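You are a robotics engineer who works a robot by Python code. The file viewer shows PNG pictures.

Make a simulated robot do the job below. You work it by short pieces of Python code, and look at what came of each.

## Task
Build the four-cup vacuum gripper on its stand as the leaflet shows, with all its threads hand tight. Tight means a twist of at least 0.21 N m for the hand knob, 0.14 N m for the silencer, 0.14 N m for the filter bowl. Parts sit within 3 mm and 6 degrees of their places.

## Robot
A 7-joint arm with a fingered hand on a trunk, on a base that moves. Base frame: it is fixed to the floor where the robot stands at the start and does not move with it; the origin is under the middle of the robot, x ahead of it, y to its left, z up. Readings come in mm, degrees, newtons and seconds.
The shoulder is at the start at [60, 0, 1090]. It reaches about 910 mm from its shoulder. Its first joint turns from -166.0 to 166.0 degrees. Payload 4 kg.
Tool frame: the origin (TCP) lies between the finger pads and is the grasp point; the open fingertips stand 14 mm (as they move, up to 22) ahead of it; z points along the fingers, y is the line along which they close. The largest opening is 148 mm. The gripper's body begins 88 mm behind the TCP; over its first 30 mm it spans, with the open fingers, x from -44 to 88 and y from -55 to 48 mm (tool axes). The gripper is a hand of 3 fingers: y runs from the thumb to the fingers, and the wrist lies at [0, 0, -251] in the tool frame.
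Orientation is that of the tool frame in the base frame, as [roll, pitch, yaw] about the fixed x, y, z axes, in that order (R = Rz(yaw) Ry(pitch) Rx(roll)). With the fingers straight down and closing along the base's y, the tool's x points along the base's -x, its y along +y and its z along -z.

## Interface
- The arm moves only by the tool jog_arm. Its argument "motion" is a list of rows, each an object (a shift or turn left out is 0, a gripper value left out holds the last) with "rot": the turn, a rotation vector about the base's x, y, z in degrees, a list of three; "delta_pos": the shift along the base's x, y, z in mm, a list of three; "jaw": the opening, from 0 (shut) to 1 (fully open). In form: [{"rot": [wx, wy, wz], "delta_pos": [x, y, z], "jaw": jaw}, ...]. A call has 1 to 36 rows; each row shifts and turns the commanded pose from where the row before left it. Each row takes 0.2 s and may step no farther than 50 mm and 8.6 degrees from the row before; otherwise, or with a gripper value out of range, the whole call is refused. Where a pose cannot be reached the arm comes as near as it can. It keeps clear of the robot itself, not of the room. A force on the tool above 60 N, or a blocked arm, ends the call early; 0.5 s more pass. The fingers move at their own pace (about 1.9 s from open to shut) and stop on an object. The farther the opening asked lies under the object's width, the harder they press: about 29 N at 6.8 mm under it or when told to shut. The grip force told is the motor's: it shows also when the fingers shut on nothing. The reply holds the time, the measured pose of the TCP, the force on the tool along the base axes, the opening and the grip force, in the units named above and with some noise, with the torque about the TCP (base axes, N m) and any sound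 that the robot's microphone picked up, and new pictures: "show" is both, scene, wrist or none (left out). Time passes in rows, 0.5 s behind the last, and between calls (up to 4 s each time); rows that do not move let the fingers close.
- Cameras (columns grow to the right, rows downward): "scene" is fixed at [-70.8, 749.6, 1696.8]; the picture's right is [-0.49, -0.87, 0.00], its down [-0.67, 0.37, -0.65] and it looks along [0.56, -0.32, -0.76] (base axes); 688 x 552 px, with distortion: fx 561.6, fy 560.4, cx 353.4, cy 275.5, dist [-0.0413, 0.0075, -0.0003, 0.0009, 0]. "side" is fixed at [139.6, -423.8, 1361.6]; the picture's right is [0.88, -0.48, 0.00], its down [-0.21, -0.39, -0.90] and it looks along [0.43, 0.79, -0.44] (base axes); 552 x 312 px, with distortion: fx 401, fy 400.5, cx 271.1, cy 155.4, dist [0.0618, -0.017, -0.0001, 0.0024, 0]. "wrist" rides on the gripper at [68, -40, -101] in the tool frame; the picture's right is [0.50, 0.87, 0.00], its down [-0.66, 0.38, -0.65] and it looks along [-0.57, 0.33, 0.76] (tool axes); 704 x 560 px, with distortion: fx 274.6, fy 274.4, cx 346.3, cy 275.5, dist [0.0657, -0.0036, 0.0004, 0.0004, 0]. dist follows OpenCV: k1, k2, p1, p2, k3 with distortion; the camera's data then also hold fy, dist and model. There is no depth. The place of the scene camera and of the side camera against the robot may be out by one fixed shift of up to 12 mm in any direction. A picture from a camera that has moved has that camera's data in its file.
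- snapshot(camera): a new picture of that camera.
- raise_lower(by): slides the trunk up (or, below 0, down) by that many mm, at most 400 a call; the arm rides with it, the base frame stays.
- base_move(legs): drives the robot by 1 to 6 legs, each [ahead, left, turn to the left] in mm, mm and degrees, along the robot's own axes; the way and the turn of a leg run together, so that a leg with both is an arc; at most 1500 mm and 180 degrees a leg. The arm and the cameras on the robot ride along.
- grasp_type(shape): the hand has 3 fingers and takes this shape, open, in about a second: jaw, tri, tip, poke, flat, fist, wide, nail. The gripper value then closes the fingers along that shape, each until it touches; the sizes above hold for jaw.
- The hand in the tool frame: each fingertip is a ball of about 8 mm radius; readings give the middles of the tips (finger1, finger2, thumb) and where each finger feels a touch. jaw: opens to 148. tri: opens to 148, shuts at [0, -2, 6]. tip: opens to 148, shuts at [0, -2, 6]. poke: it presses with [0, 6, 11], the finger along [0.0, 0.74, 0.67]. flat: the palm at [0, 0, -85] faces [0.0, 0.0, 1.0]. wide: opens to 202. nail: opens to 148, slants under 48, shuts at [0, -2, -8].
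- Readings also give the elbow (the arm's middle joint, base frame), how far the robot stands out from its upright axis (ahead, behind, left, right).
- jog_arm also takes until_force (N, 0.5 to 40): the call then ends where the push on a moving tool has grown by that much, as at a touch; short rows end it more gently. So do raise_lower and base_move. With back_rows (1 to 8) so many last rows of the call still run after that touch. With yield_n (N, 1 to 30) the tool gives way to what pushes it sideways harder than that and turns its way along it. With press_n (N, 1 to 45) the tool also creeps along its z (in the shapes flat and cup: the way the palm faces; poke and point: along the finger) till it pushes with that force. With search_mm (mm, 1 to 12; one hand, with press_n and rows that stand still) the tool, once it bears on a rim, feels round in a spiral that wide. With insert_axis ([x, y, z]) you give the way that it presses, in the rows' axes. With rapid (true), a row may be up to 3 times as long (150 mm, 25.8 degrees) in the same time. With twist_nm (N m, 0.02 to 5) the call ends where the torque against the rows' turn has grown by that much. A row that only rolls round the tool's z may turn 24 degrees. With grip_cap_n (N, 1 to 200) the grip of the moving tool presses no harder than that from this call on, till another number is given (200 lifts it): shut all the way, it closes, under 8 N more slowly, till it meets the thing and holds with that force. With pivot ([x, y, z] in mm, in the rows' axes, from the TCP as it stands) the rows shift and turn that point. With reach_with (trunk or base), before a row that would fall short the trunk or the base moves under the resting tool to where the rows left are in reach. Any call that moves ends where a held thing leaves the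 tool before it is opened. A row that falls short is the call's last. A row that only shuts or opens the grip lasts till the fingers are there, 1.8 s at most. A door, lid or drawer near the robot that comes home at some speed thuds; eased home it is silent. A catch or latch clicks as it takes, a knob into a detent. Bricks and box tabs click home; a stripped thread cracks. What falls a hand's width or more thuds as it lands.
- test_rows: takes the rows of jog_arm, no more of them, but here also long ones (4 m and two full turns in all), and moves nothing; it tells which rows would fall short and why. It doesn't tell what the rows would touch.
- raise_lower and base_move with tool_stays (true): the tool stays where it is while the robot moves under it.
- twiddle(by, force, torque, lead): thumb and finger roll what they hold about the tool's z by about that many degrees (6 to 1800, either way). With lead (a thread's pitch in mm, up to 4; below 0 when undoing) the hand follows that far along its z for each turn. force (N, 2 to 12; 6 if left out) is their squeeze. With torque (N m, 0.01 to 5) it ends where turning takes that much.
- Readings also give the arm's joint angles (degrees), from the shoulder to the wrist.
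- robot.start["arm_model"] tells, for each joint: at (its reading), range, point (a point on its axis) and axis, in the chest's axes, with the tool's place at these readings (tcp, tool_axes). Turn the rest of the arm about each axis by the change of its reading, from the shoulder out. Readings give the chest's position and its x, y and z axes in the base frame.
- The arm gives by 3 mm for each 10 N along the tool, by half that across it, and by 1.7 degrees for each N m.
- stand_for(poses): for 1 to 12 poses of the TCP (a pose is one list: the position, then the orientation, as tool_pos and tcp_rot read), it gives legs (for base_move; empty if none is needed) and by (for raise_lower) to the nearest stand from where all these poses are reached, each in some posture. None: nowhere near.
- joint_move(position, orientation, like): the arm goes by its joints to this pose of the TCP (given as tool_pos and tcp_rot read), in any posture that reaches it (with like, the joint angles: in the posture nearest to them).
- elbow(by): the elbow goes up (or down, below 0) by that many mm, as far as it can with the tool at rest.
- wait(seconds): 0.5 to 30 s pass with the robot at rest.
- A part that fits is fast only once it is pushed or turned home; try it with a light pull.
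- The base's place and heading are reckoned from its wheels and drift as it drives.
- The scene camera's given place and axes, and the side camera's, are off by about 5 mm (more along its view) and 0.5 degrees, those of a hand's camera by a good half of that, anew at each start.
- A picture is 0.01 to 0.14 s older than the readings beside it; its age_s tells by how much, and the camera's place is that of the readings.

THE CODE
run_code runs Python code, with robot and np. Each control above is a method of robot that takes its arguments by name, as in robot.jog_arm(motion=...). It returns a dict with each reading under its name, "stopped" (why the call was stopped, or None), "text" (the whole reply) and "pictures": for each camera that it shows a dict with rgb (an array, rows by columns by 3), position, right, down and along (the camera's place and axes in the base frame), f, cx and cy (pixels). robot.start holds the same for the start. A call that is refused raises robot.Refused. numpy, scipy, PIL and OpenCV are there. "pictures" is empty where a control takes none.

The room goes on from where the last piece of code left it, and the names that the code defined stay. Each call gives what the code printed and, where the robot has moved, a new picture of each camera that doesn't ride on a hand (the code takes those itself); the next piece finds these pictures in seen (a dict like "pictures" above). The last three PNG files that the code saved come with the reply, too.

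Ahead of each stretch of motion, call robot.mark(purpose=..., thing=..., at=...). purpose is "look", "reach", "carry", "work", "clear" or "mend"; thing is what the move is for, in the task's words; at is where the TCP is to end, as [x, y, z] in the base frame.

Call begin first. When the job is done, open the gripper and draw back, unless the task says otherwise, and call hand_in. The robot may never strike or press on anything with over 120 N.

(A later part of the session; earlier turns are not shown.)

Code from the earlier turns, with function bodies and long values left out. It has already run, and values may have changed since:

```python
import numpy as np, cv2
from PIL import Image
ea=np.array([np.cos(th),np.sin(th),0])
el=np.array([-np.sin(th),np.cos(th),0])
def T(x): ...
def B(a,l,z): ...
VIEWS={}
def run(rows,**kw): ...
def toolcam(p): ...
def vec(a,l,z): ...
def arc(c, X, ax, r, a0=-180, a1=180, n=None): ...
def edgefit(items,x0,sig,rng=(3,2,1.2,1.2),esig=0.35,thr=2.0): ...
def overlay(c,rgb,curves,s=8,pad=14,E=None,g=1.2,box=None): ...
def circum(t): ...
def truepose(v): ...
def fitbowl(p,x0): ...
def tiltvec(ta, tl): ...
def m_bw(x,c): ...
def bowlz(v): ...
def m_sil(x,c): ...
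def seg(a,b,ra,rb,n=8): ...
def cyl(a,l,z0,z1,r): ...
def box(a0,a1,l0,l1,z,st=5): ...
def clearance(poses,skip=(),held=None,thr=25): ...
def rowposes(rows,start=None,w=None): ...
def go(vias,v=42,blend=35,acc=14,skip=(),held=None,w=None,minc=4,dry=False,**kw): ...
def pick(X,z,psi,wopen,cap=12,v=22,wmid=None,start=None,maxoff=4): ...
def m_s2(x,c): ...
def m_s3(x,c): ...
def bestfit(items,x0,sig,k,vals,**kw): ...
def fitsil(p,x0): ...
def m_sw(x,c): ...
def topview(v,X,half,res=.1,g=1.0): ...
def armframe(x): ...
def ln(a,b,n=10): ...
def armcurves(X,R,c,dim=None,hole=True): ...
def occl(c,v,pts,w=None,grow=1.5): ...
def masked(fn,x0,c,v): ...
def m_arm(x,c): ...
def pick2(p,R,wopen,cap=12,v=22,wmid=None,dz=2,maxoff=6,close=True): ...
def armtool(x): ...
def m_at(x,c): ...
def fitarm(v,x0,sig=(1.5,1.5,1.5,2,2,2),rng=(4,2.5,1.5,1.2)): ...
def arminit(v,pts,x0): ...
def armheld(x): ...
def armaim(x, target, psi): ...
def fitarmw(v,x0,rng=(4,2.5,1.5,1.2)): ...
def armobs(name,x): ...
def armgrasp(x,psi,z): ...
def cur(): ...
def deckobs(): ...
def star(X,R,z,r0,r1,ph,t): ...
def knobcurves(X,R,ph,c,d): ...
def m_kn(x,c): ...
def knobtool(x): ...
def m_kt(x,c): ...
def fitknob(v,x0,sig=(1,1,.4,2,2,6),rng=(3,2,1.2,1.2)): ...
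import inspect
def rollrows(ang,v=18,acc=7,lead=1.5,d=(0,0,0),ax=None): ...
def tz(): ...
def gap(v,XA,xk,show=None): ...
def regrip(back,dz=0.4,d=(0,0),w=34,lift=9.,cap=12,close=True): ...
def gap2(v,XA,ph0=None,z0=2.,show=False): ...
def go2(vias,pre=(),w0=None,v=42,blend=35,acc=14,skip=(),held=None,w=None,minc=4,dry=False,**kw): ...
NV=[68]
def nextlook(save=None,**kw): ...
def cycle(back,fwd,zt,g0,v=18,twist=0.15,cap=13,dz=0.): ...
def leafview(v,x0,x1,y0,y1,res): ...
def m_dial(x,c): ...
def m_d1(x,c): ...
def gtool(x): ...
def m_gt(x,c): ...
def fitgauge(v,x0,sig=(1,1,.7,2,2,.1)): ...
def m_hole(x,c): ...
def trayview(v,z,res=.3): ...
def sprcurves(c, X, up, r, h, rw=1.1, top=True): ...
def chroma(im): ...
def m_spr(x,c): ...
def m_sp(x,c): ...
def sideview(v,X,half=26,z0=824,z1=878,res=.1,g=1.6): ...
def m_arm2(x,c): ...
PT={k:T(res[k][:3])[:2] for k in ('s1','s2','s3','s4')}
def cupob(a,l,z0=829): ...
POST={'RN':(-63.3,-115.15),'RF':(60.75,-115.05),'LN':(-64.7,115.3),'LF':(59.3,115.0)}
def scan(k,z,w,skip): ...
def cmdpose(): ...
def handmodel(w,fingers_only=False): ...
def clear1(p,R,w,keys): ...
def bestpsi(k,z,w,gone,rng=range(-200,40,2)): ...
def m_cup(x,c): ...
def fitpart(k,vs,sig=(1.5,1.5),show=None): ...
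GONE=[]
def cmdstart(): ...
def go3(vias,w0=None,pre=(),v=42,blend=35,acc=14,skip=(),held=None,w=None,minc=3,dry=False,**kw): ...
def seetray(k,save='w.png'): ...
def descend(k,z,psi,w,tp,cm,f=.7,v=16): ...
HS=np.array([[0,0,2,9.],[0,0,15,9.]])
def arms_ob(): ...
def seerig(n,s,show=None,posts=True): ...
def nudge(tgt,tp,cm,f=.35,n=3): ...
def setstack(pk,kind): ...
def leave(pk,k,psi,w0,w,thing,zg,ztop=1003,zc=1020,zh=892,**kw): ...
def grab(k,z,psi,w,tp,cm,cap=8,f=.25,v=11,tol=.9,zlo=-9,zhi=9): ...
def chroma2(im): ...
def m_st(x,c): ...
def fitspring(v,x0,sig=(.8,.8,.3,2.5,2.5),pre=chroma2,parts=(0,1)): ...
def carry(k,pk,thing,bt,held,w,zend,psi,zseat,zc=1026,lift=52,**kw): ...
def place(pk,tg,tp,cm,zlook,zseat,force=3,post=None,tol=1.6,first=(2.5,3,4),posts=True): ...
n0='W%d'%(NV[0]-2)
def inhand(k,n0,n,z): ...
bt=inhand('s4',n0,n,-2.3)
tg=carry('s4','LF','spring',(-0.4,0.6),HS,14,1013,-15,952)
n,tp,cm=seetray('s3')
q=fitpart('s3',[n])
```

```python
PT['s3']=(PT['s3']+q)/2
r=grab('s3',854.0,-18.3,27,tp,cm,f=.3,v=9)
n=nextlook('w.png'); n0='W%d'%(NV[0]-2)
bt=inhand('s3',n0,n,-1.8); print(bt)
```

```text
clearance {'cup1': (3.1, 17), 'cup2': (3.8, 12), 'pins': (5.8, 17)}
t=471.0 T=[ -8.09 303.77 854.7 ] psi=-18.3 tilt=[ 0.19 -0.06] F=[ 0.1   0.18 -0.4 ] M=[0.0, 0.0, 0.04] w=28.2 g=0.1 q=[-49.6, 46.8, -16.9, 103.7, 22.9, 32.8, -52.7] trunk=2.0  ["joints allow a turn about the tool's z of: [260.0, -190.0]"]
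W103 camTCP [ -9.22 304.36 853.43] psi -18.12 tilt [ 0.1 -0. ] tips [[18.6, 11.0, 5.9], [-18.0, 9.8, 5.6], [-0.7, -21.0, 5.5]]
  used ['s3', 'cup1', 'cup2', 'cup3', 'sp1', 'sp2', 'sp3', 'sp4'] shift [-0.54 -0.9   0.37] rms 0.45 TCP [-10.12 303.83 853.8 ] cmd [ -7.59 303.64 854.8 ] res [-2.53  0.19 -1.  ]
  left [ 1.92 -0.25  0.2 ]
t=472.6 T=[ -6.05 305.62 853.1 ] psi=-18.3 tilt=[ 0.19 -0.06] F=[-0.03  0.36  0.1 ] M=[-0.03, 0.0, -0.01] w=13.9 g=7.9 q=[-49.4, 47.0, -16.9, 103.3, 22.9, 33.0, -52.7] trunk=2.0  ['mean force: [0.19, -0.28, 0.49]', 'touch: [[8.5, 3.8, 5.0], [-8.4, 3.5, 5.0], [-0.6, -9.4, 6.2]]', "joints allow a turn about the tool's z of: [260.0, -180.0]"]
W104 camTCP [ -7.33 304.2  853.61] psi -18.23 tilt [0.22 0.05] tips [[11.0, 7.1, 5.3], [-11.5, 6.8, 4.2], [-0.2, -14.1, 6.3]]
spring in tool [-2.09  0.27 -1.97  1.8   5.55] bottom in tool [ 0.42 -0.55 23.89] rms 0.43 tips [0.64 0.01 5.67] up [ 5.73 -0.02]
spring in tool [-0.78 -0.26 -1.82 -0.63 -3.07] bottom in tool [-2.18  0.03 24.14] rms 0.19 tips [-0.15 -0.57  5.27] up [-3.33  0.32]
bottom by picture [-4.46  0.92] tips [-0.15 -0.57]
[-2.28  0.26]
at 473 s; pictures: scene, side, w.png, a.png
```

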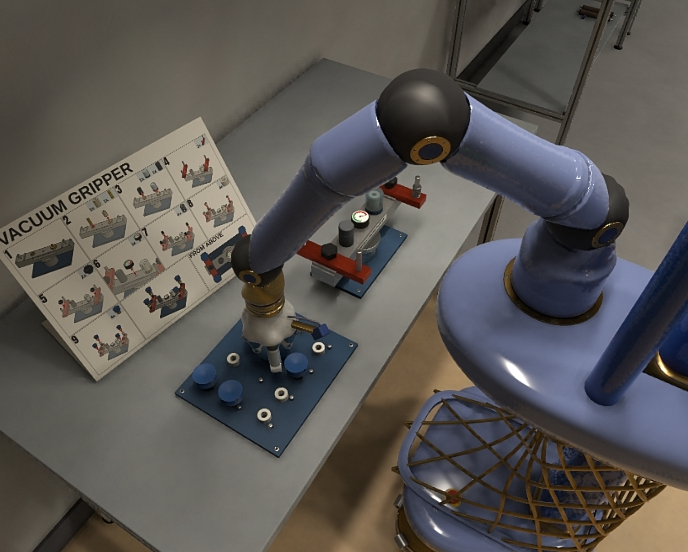

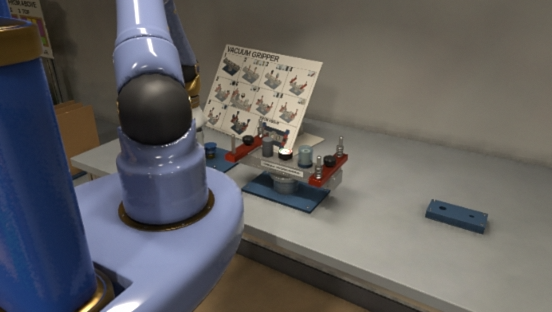

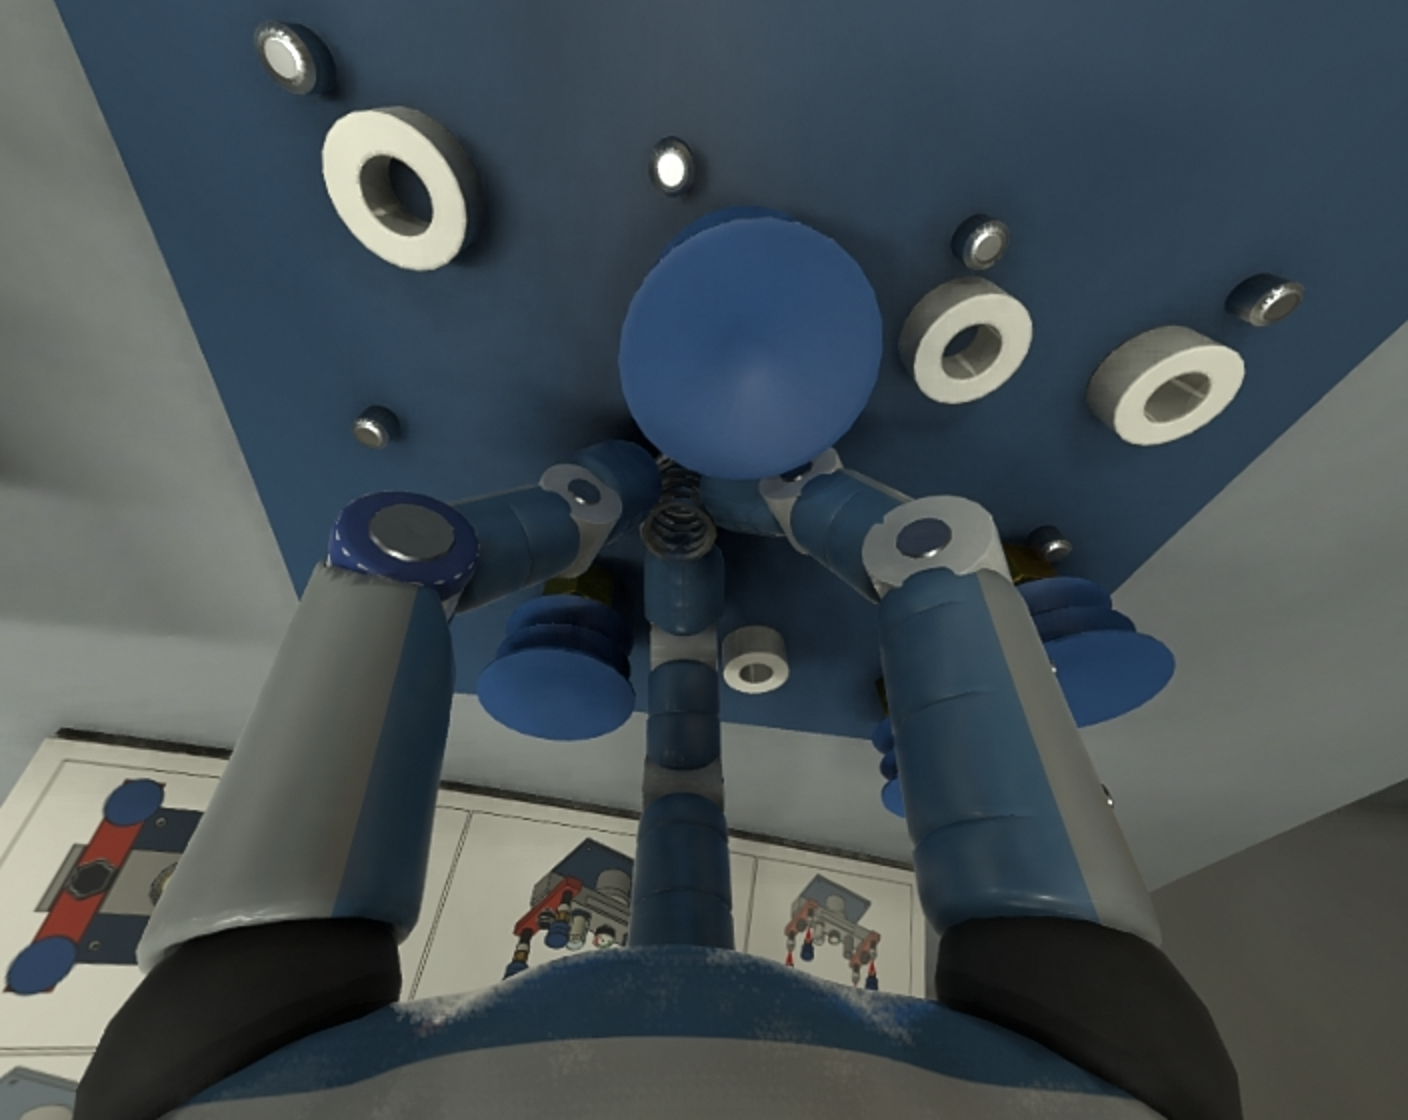

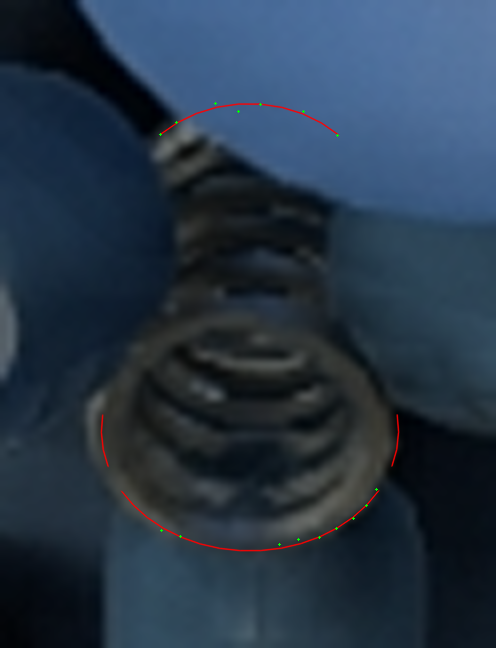

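```python
src=inspect.getsource(carry).replace("zc=1026,lift=52,**kw","zc=1026,lift=52,acc=12,**kw").replace("acc=12,**kw); return","acc=acc,**kw); return"); exec(src)
tg=carry('s3','LN','spring',(-0.3,-0.5),HS,14,1013,-35,952,lift=62,acc=9,minc=2)
n=nextlook('w.png'); tp,cm=seerig(n,'L','b.png'); print(tg)
c=toolcam(VIEWS[n]); Image.fromarray(overlay(c,VIEWS[n]['rgb'],m_st([-0.3,-0.5,-1.5,0,0],c),10,pad=20,g=1.3)).save('a.png')
```

```text
12 rows; clearance {'cup1': (3.5, 0), 'cup2': (4.9, 0), 'armLnear': (10.0, 35), 'pins': (3.2, 0)}
t=475.5 T=[ -63.04  115.53 1012.9 ] psi=-35.0 tilt=[-0.16  0.11] F=[ 0.37  0.25 -0.4 ] M=[-0.01, 0.01, -0.01] w=13.8 g=8.2 q=[-47.6, 9.8, -34.4, 130.0, 8.4, 42.3, -46.6] trunk=2.0  ['touch: [[7.4, 3.3, 6.2], [-8.7, 2.8, 5.3], [0.0, -9.6, 6.4]]', "joints allow a turn about the tool's z of: [270.0, -130.0]"]
W105 camTCP [ -62.37  115.39 1013.75] psi -35.08 tilt [-0.1   0.09] tips [[11.6, 6.6, 4.5], [-13.2, 7.0, 5.2], [-0.2, -15.2, 6.3]]
  shift [-2.04 -0.43 -0.92] sd [0.1  0.06 0.29] rms 0.43 TCP [ -64.37  115.99 1012.83] cmd [ -64.99  116.17 1013.14] res [ 0.62 -0.18 -0.3 ]
[-64.66 115.88]
at 475 s; pictures: scene, side, w.png, b.png, a.png
```

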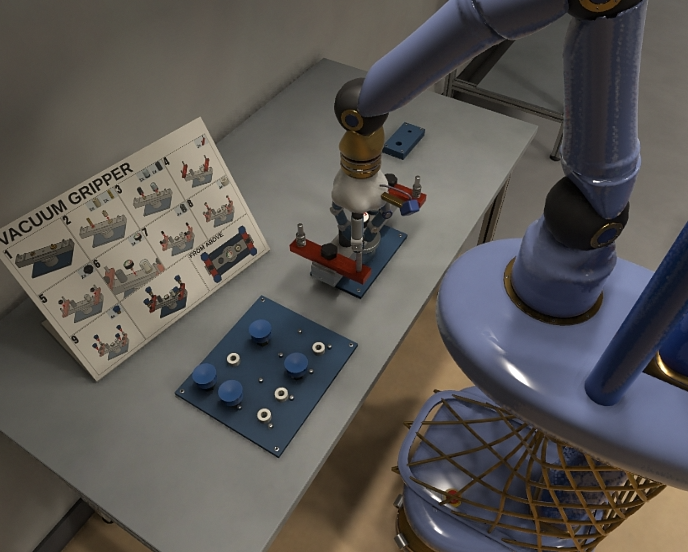

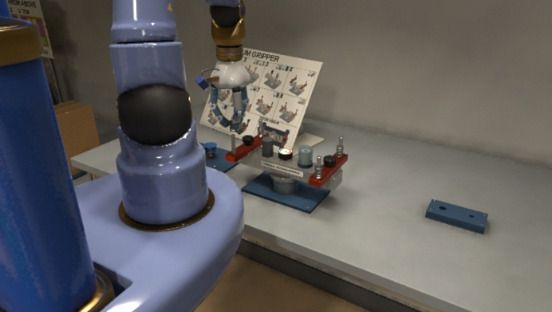

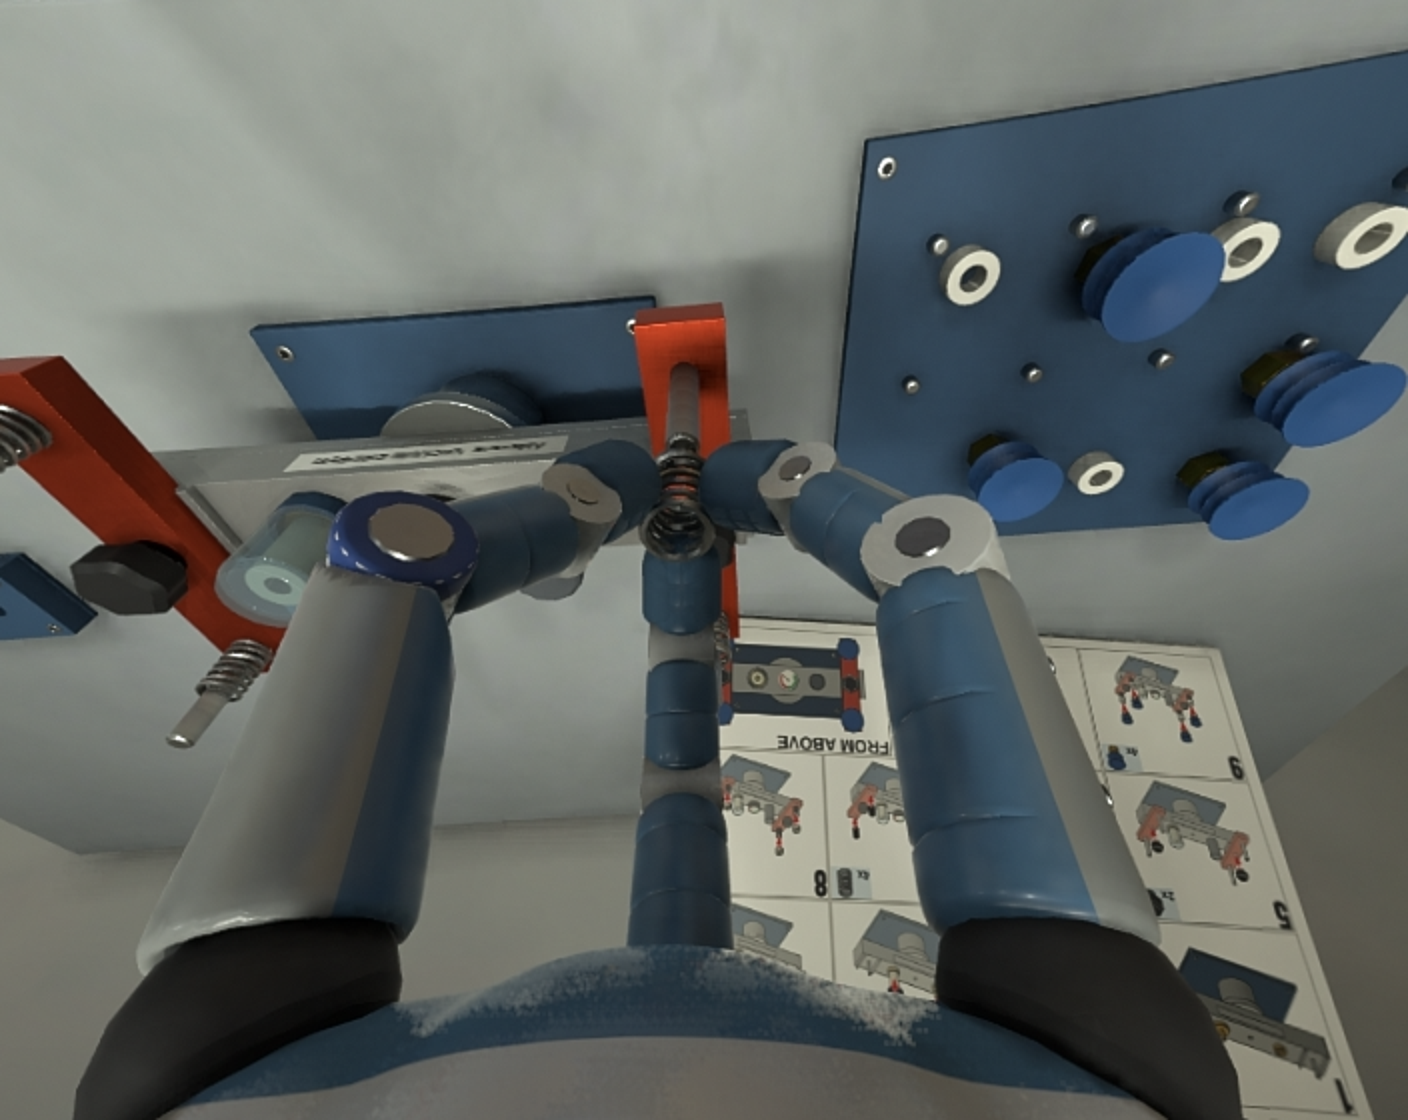

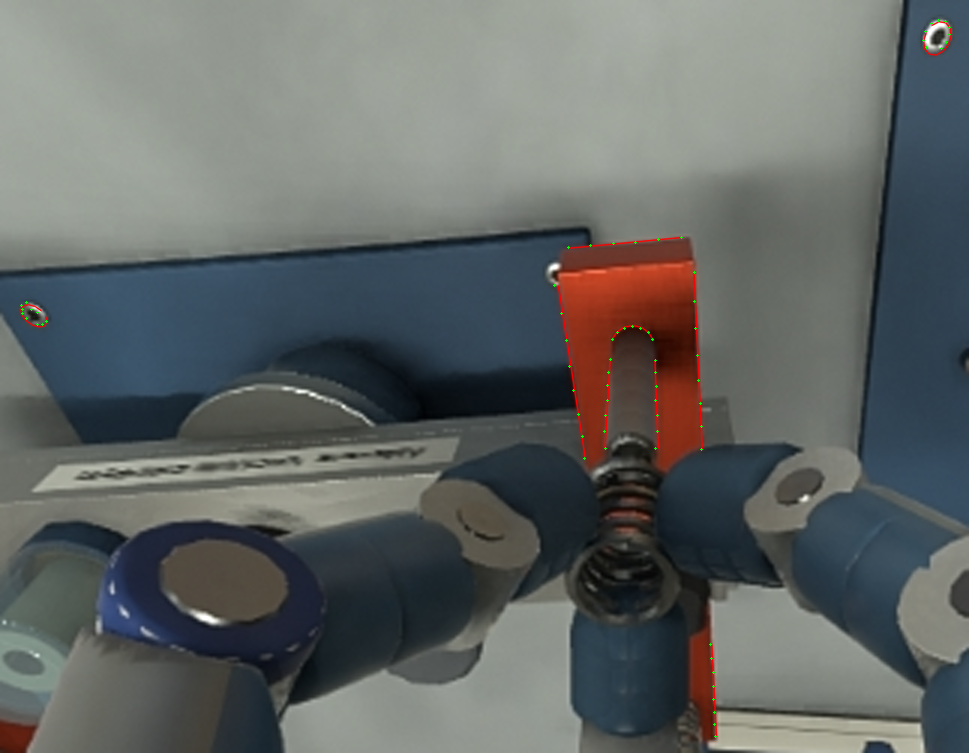

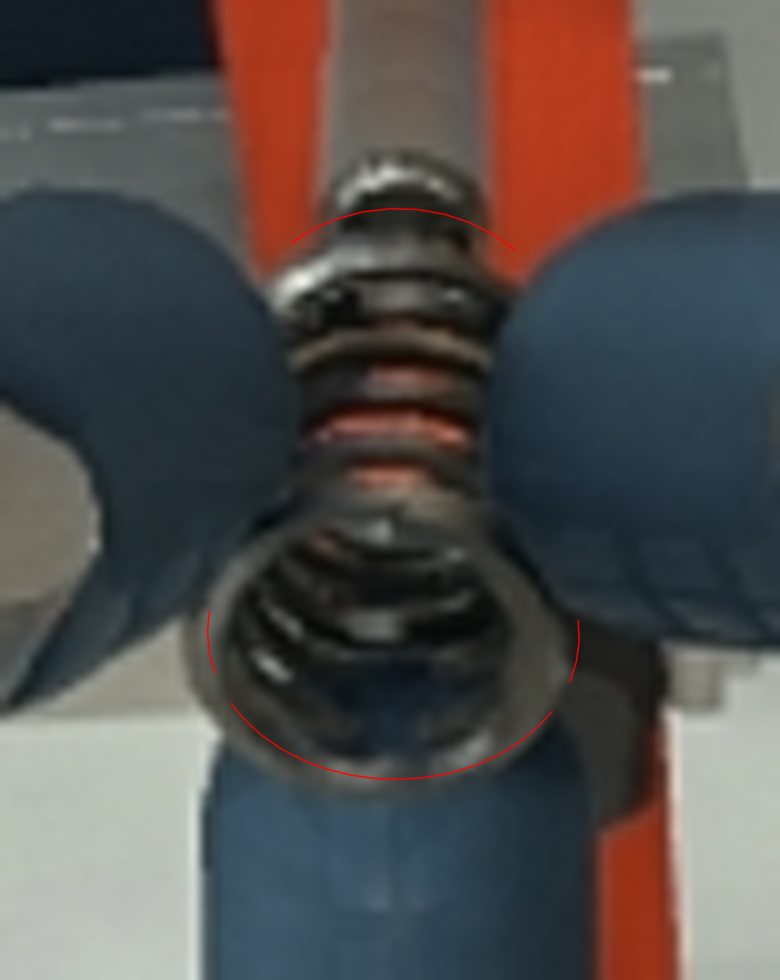

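```python
tg=np.array([-65.3,116.2])
n=place('LN',tg,tp,cm,1006,952.3); tp,cm=seerig(n,'L')
```

```text
t=476.5 T=[ -65.77  114.29 1005.8 ] psi=-35.0 tilt=[-0.16  0.11] F=[0.09 1.2  0.4 ] M=[0.02, -0.02, -0.05] w=13.8 g=7.6 q=[-47.1, 10.6, -34.1, 130.7, 9.2, 40.8, -47.5] trunk=2.0  ['touch: [[6.7, 3.3, 5.5], [-10.3, 3.2, 5.1], [0.1, -8.9, 6.9]]', "joints allow a turn about the tool's z of: [270.0, -130.0]"]
W106 camTCP [ -65.67  115.53 1004.9 ] psi -35.10 tilt [0.01 0.14] tips [[11.8, 5.6, 5.5], [-13.2, 7.0, 5.2], [-0.2, -15.2, 6.3]]
  shift [-0.14 -0.62  0.18] sd [0.08 0.06 0.25] rms 0.37 TCP [ -66.09  115.06 1005.08] cmd [ -65.4   116.16 1006.34] res [-0.69 -1.11 -1.26]
  left [0.59 0.81]
t=480.4 T=[-66.1  116.18 952.2 ] psi=-35.0 tilt=[-0.16  0.11] F=[-1.23  0.67  1.7 ] M=[0.03, 0.03, 0.01] w=14.8 g=8.0 q=[-44.1, 19.3, -31.3, 133.2, 19.2, 31.7, -56.3] trunk=2.0 stopped in row 16: the force on the tool changed by as much as was asked; the commanded pose now lies on the row's line, as far along as the tool got ['touch: [[6.5, 3.1, 5.0], [-8.7, 3.3, 5.0], [0.2, -9.0, 6.0]]', "joints allow a turn about the tool's z of: [270.0, -190.0]", "stopped in row 16: the force on the tool changed by as much as was asked; the commanded pose now lies on the row's line, as far along as the tool got"]
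W107 camTCP [-65.06 117.07 952.04] psi -35.13 tilt [-0.11  0.06] tips [[11.0, 6.7, 5.0], [-13.2, 7.0, 5.2], [-0.4, -13.8, 5.8]]
  shift [-1.22 -0.51 -1.  ] sd [0.08 0.06 0.14] rms 0.47 TCP [-66.38 117.21 951.04] cmd [-64.86 116.79 951.94] res [-1.52  0.42 -0.9 ]
at 480 s; pictures: scene, side, c.png, w.png
```

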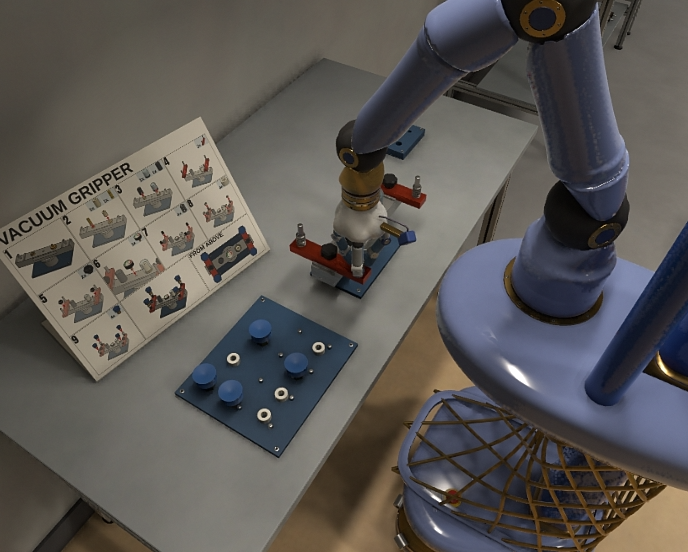

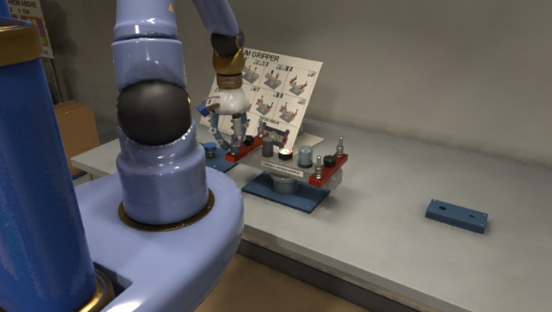

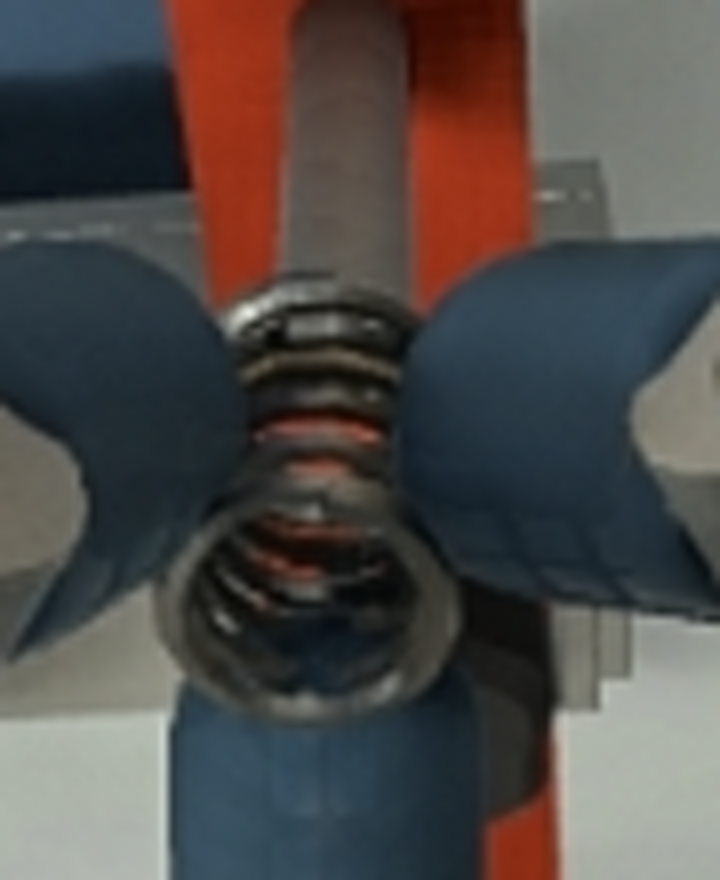

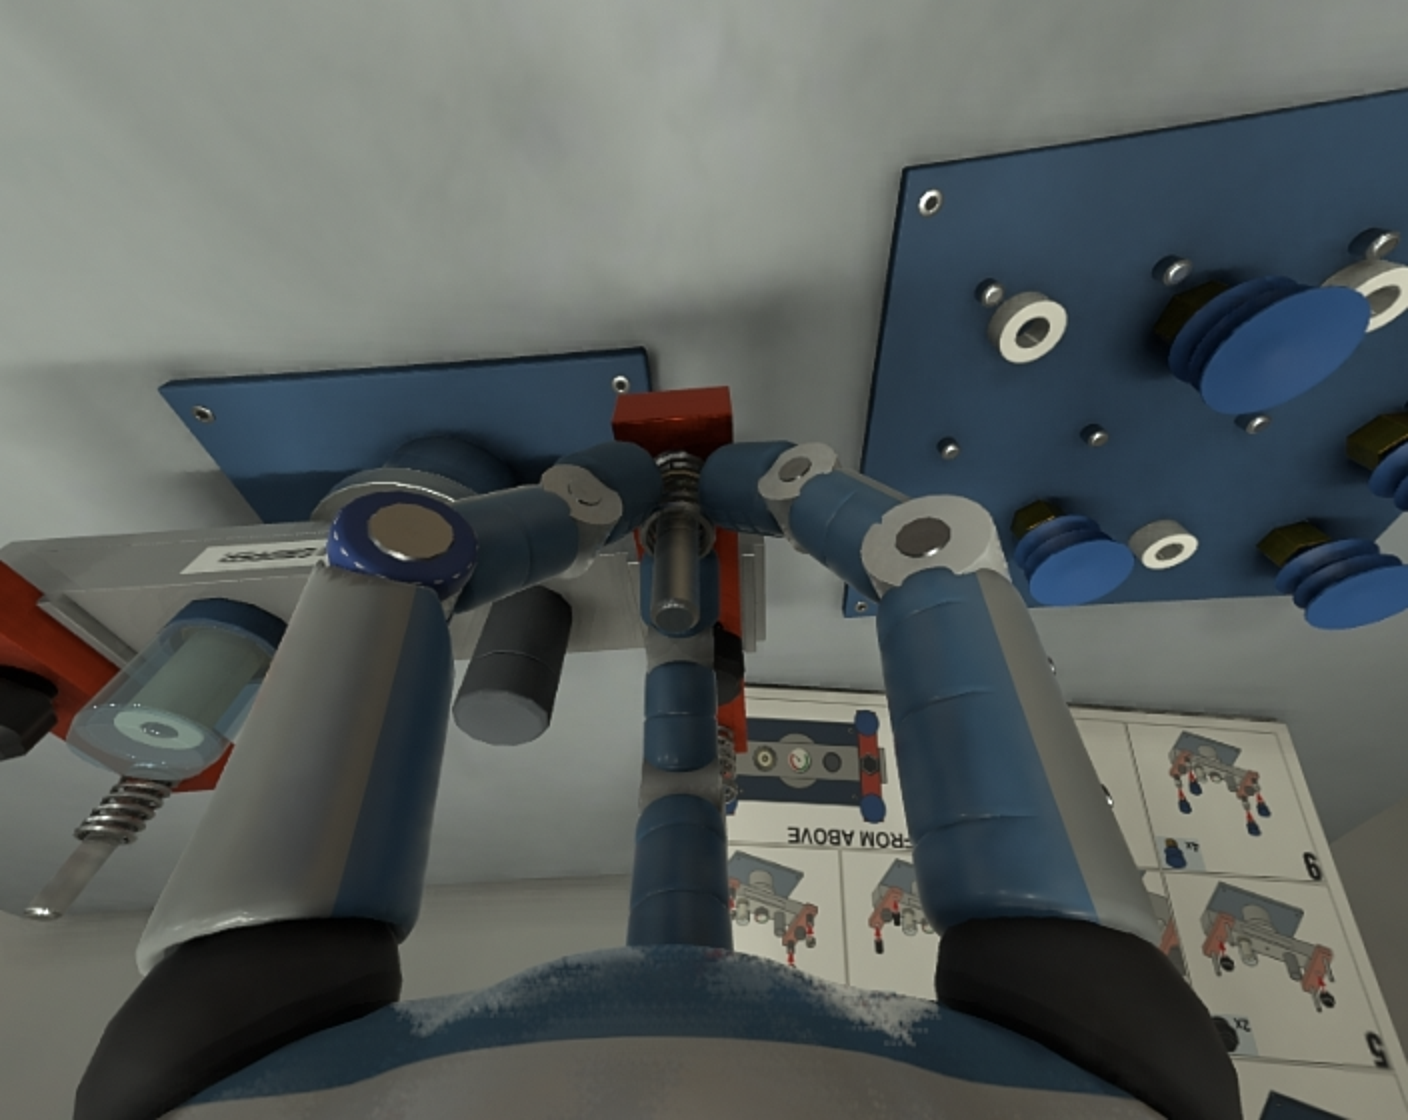

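```python
g=list(GONE)
for k in ('sp3','sp2','sp4','sp1'):
    for w_ in (29,31): bestpsi(k,843.6,w_,g,range(-130,40,1))
    g.append(k)
r=leave('LN','sp3',-64,27,31,'spacer',843.6); setstack('LN','spring')
n,tp,cm=seetray('sp3'); q=fitpart('sp3',[n]); print(PT['sp3'],q)
```

```text
sp3 843.6 29 [(-62, 6.2, 'pins')]
sp3 843.6 31 [(-62, 6.5, 'cup3')]
sp2 843.6 29 [(-38, 0.7, 'pins')]
sp2 843.6 31 [(-38, 1.3, 'cup2')]
sp4 843.6 29 [(-103, 6.5, 'cup1'), (-39, 0.3, 'cup1'), (17, 7.2, 'cup4')]
sp4 843.6 31 [(-103, 6.4, 'cup1'), (-39, 0.0, 'cup1'), (17, 7.1, 'cup4')]
sp1 843.6 29 [(-103, 8.6, 'pins'), (17, 8.6, 'pins')]
sp1 843.6 31 [(-104, 8.9, 'pins'), (16, 8.9, 'pins')]
14 rows; clearance {'armLnear': (6.5, 4), 'armL': (11.4, 0), 'knobL': (9.6, 0)}
t=484.4 T=[-51.19 402.04 892.1 ] psi=-63.5 tilt=[-0.09 -0.04] F=[-0.38  0.55 -0.4 ] M=[-0.01, -0.02, -0.02] w=30.4 g=0.0 q=[-66.6, 47.6, -25.2, 95.1, 27.2, 43.6, 3.0] trunk=2.0  ["joints allow a turn about the tool's z of: [190.0, -240.0]"]
W108 camTCP [-51.86 402.17 892.92] psi -63.57 tilt [-0.03 -0.07] tips [[19.7, 10.5, 6.6], [-20.1, 11.9, 5.8], [0.4, -22.6, 6.3]]
  used ['cup2', 'cup3', 'sp3'] shift [-0.91 -0.82 -1.07] rms 0.37 TCP [-53.05 401.89 891.85] cmd [-52.57 401.31 892.43] res [-0.49  0.58 -0.58]
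[-52.69 401.39] [-52.73 401.43]
at 484 s; pictures: scene, side, w.png
```

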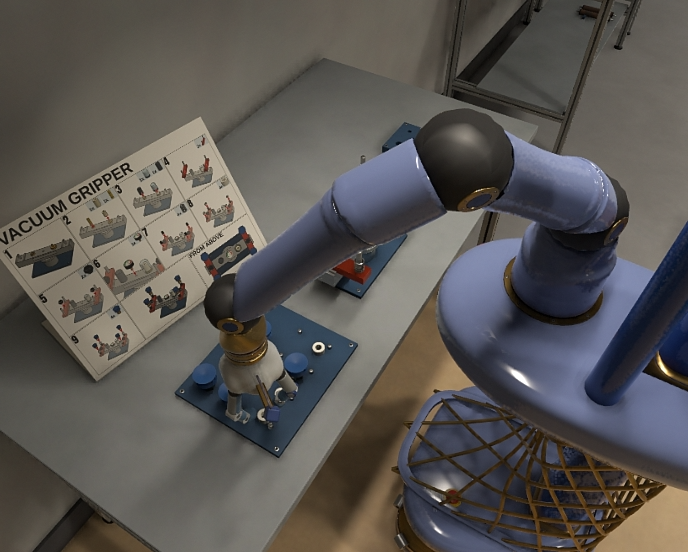

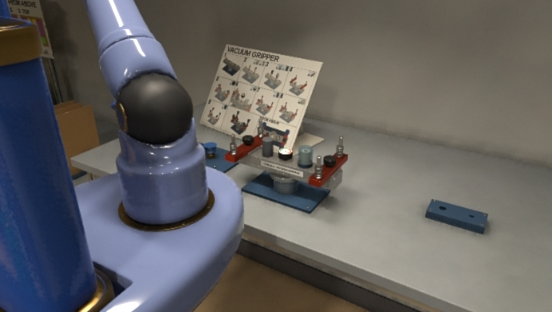

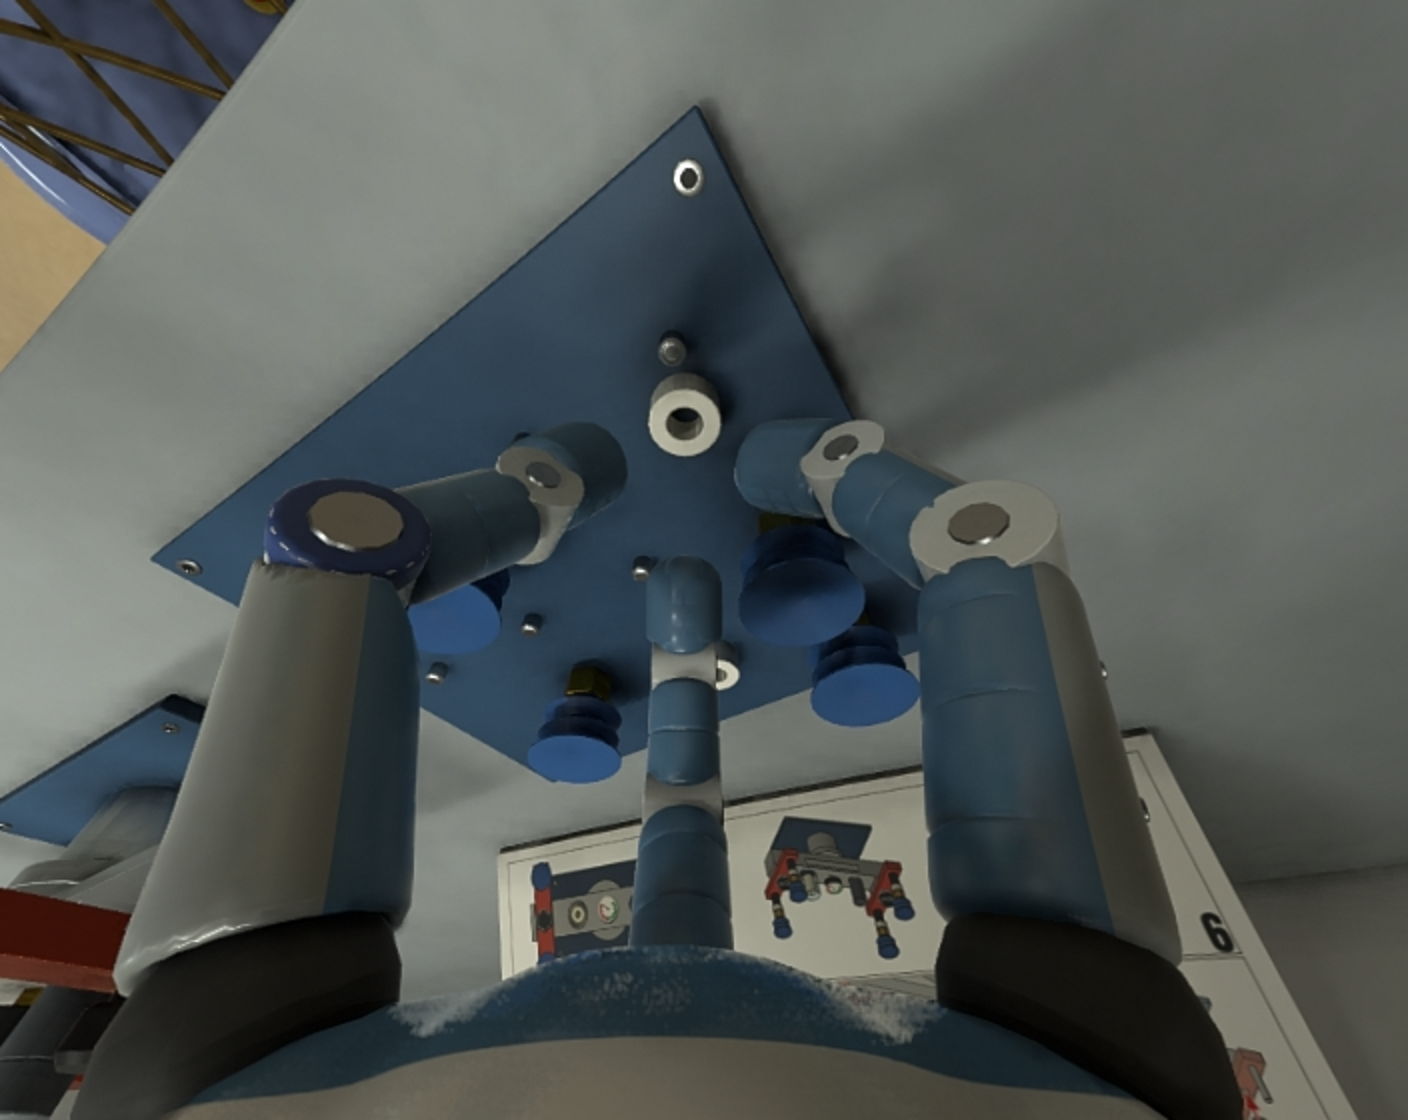

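```python
def grab2(k,z,psi,w,tp,cm,cap=7,f=.4,v=11,dz0=2.2,off=(0,0),wc=None):
    PT0=PT[k].copy(); PT[k]=PT0+np.array(off)
    try: r=descend(k,z+dz0,psi,w,tp,cm,f=f,v=v)
    finally: PT[k]=PT0
    if r['stopped']: raise RuntimeError('stopped')
    n,tp,cm=seetray(k,None); q=fitpart(k,[n]); d=np.r_[q+np.array(off),z]-(T(tp)*.8+T(cm)*.2); print('  left',d,q-PT[k])
    if np.abs(d[:2]).max()>3.5 or abs(d[2])>5: raise RuntimeError('off')
    return run([{'delta_pos':vec(*d),'jaw':(wc or w-3.2)/148},{},{'jaw':0.0},{},{}],grip_cap_n=cap)
def m_spt(x,c):
    X,up=gtool(x); return [arc(c,X,up,11.02,0,345,24),arc(c,X,up,5.49,0,340,14),arc(c,X-up*11.8,up,11.02,-32,32,8)]
def fitspacer(v,x0,sig=(1,1,.5,2,2)):
    p=VIEWS[v]; c=toolcam(p); x=edgefit([(c,p['rgb'],m_spt)],x0,sig,rng=(4,2,1.2,1.2)); tp,R=truepose(v); X,up=gtool(x); upw=R@up
    print('spacer in tool',x,'bottom in tool',X-up*12,'rms %.2f'%edgefit.rms,'tips',circum(p['tips'])[0],'| bottom',T(tp+R@(X-up*12)),'up',np.degrees([upw@ea,upw@el]))
    return x,overlay(c,p['rgb'],m_spt(x,c),10,pad=12,E=edgefit.M[0],g=1.)
r=grab2('sp3',843.7,-62.5,31,tp,cm)
n=nextlook('w.png'); XP,im=fitspacer(n,[0,0,2.6,0,0]); Image.fromarray(im).save('a.png')
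```

```text
clearance {'cup3': (7.2, 17), 'pins': (7.3, 17)}
t=485.9 T=[-52.63 401.92 845.6 ] psi=-63.1 tilt=[-0.04 -0.13] F=[1.3  0.09 0.1 ] M=[-0.01, 0.02, 0.03] w=30.4 g=0.1 q=[-64.5, 52.7, -22.2, 94.6, 28.8, 38.5, 1.3] trunk=2.0  ["joints allow a turn about the tool's z of: [190.0, -240.0]"]
W109 camTCP [-53.97 401.08 845.94] psi -63.11 tilt [-0.02 -0.08] tips [[19.7, 10.5, 6.6], [-20.1, 11.9, 5.8], [0.4, -22.6, 6.3]]
  used ['cup2', 'cup3', 'sp2', 'sp3'] shift [ 0.23  0.11 -0.39] rms 0.45 TCP [-53.71 401.06 845.54] cmd [-52.55 401.23 846.03] res [-1.17 -0.17 -0.49]
  left [ 0.72  0.28 -1.94] [-0.07 -0.01]
t=487.7 T=[-51.37 402.14 843.4 ] psi=-63.1 tilt=[ 0.05 -0.09] F=[ 0.69 -0.61 -0.2 ] M=[-0.02, -0.01, -0.01] w=19.1 g=4.9 q=[-64.3, 53.0, -22.0, 94.4, 28.9, 38.4, 1.2] trunk=2.0  ['mean force: [0.03, -0.16, 0.24]', 'touch: [[10.2, 5.9, 5.9], [-8.3, 6.0, 4.7], [1.9, -9.9, 6.3]]', "joints allow a turn about the tool's z of: [190.0, -240.0]"]
W110 camTCP [-52.26 402.84 843.09] psi -63.22 tilt [0.02 0.04] tips [[14.9, 9.3, 5.4], [-14.0, 8.2, 4.9], [0.2, -15.9, 6.5]]
spacer in tool [ 0.5   0.61  1.75 -0.64 -0.6 ] bottom in tool [ 0.37  0.74 13.75] rms 0.34 tips [0.76 0.66 5.6 ] | bottom [-51.76 403.52 829.34] up [-0.86  0.21]
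at 488 s; pictures: scene, side, w.png, a.png
```

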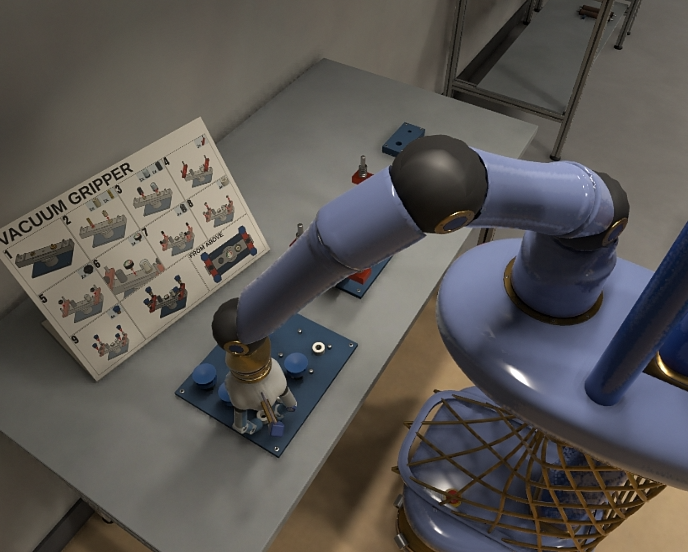

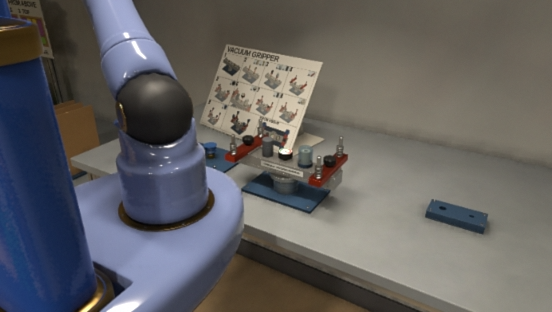

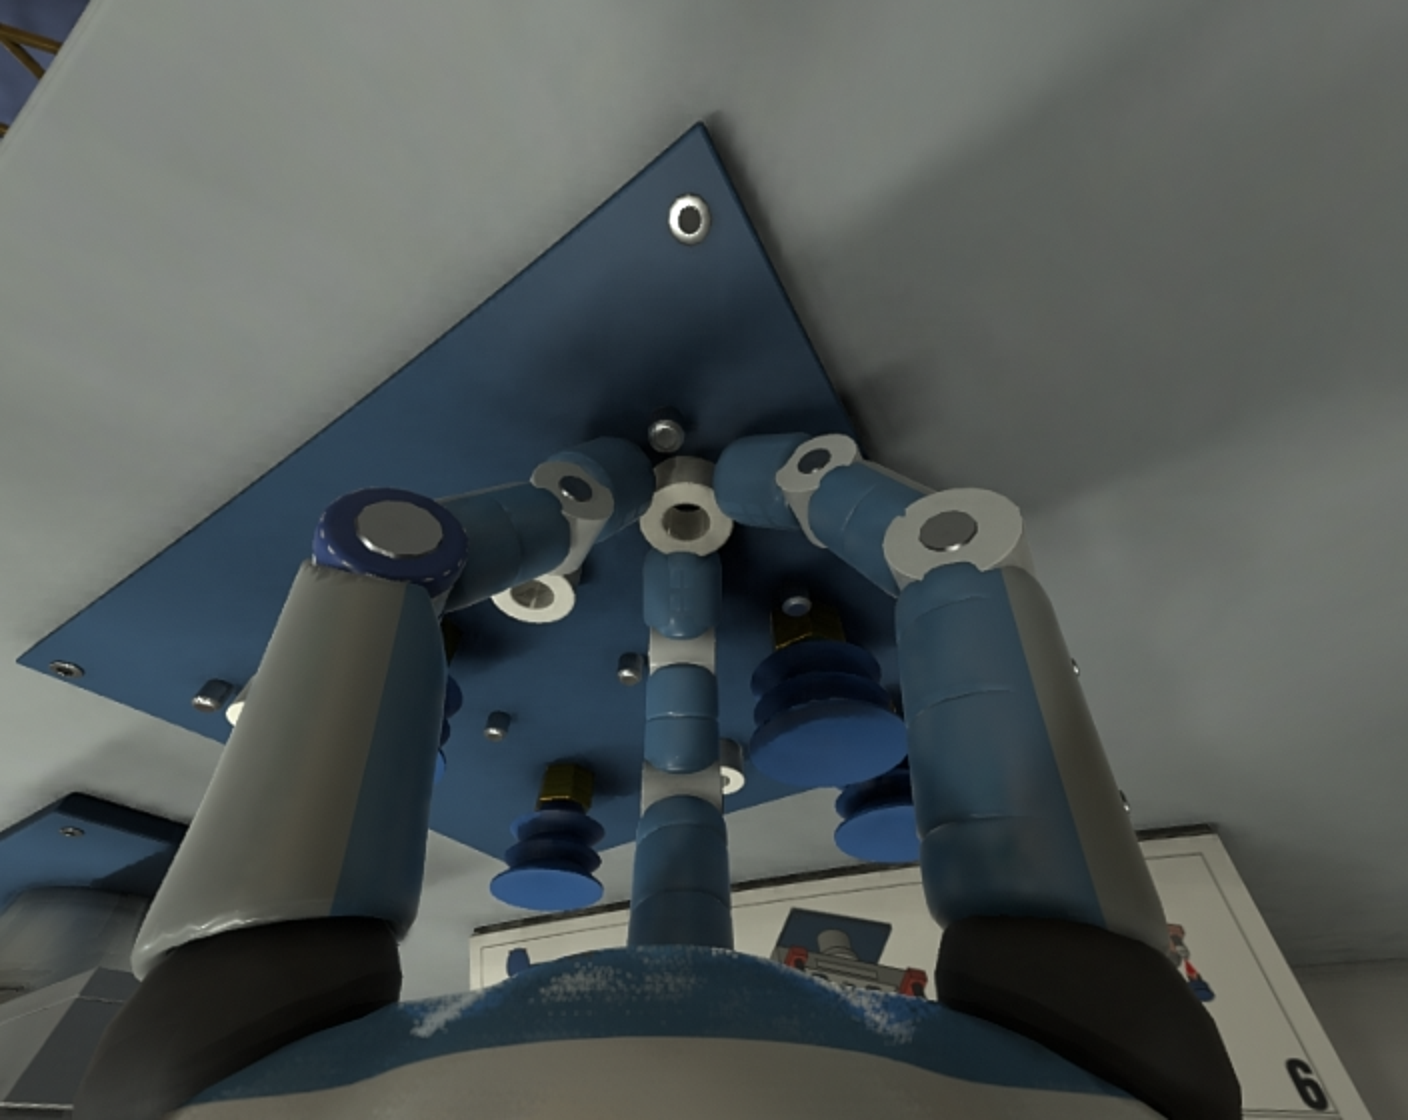

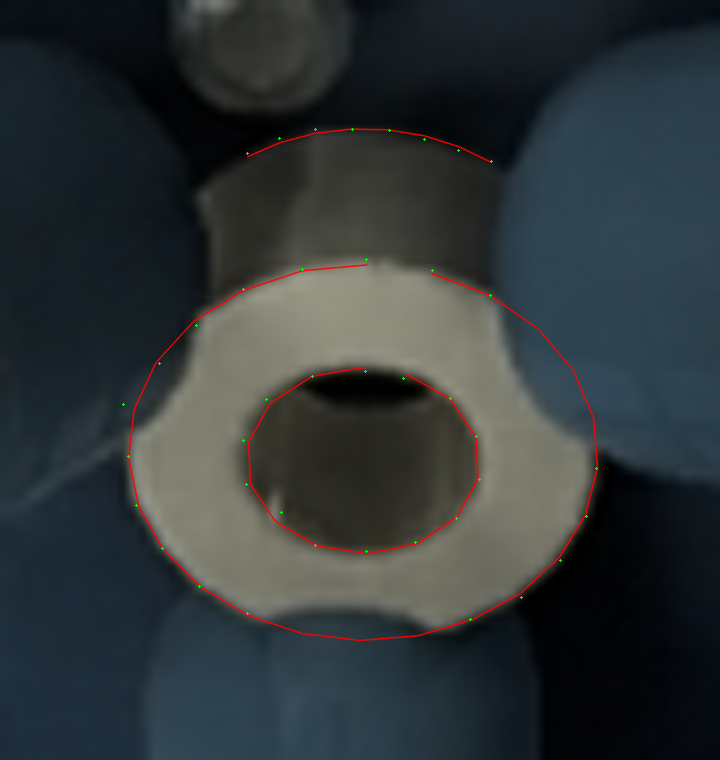

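```python
def m_spt(x,c):
    X,up=gtool(x); return [arc(c,X,up,11.02,-28,28,8),arc(c,X,up,11.02,95,152,8),arc(c,X,up,11.02,208,265,8),arc(c,X,up,5.49,0,340,18),arc(c,X-up*11.8,up,11.02,-28,28,8)]
XP,im=fitspacer(n,XP)
HP=np.array([[0,0,8,11.]]+[[8*np.cos(t),8*np.sin(t),11,3.2] for t in np.arange(0,6.28,.785)])
bt=gtool(XP)[0]-gtool(XP)[1]*12
tg=carry('sp3','RF','spacer',bt,HP,19,1002,-52,969,lift=62,zc=1020)
n=nextlook('w.png'); tp,cm=seerig(n,'R','b.png'); XP,im=fitspacer(n,XP); Image.fromarray(im).save('a.png'); print(POST['RF'])
```

```text
spacer in tool [ 0.59  0.5   1.6  -1.72 -0.58] bottom in tool [ 0.47  0.86 13.6 ] rms 0.24 tips [0.76 0.66 5.6 ] | bottom [-51.71 403.66 829.49] up [-1.82 -0.3 ]
19 rows; clearance {'cup3': (7.7, 0), 'armRfar': (4.0, 56), 'pins': (5.2, 0)}
t=492.0 T=[  61.17 -116.76  999.4 ] psi=-51.5 tilt=[-0.06  0.08] F=[-0.49  0.15 -0.1 ] M=[0.0, 0.02, 0.02] w=18.6 g=7.3 q=[-8.2, 32.2, -35.2, 102.6, 22.9, 52.4, -74.8] trunk=2.0  ['touch: [[9.8, 7.0, 5.5], [-8.2, 6.2, 5.6], [0.4, -9.7, 5.8]]', "joints allow a turn about the tool's z of: [280.0, -160.0]"]
W111 camTCP [  60.63 -116.76  998.63] psi -51.46 tilt [0.02 0.  ] tips [[14.5, 7.9, 4.8], [-14.0, 8.2, 4.9], [-0.6, -15.1, 4.3]]
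  shift [-1.09  0.1   2.76] sd [0.18 0.09 0.5 ] rms 0.18 TCP [  59.72 -116.15 1001.39] cmd [  60.74 -115.71 1001.27] res [-1.02 -0.44  0.12]
spacer in tool [ 0.12  1.28  2.39 -0.88 -1.85] bottom in tool [-0.27  1.47 14.39] rms 0.36 tips [0.17 0.85 4.67] | bottom [  61.04 -115.44  987.  ] up [-1.87  0.89]
(60.75, -115.05)
at 492 s; pictures: scene, side, w.png, b.png, a.png
```

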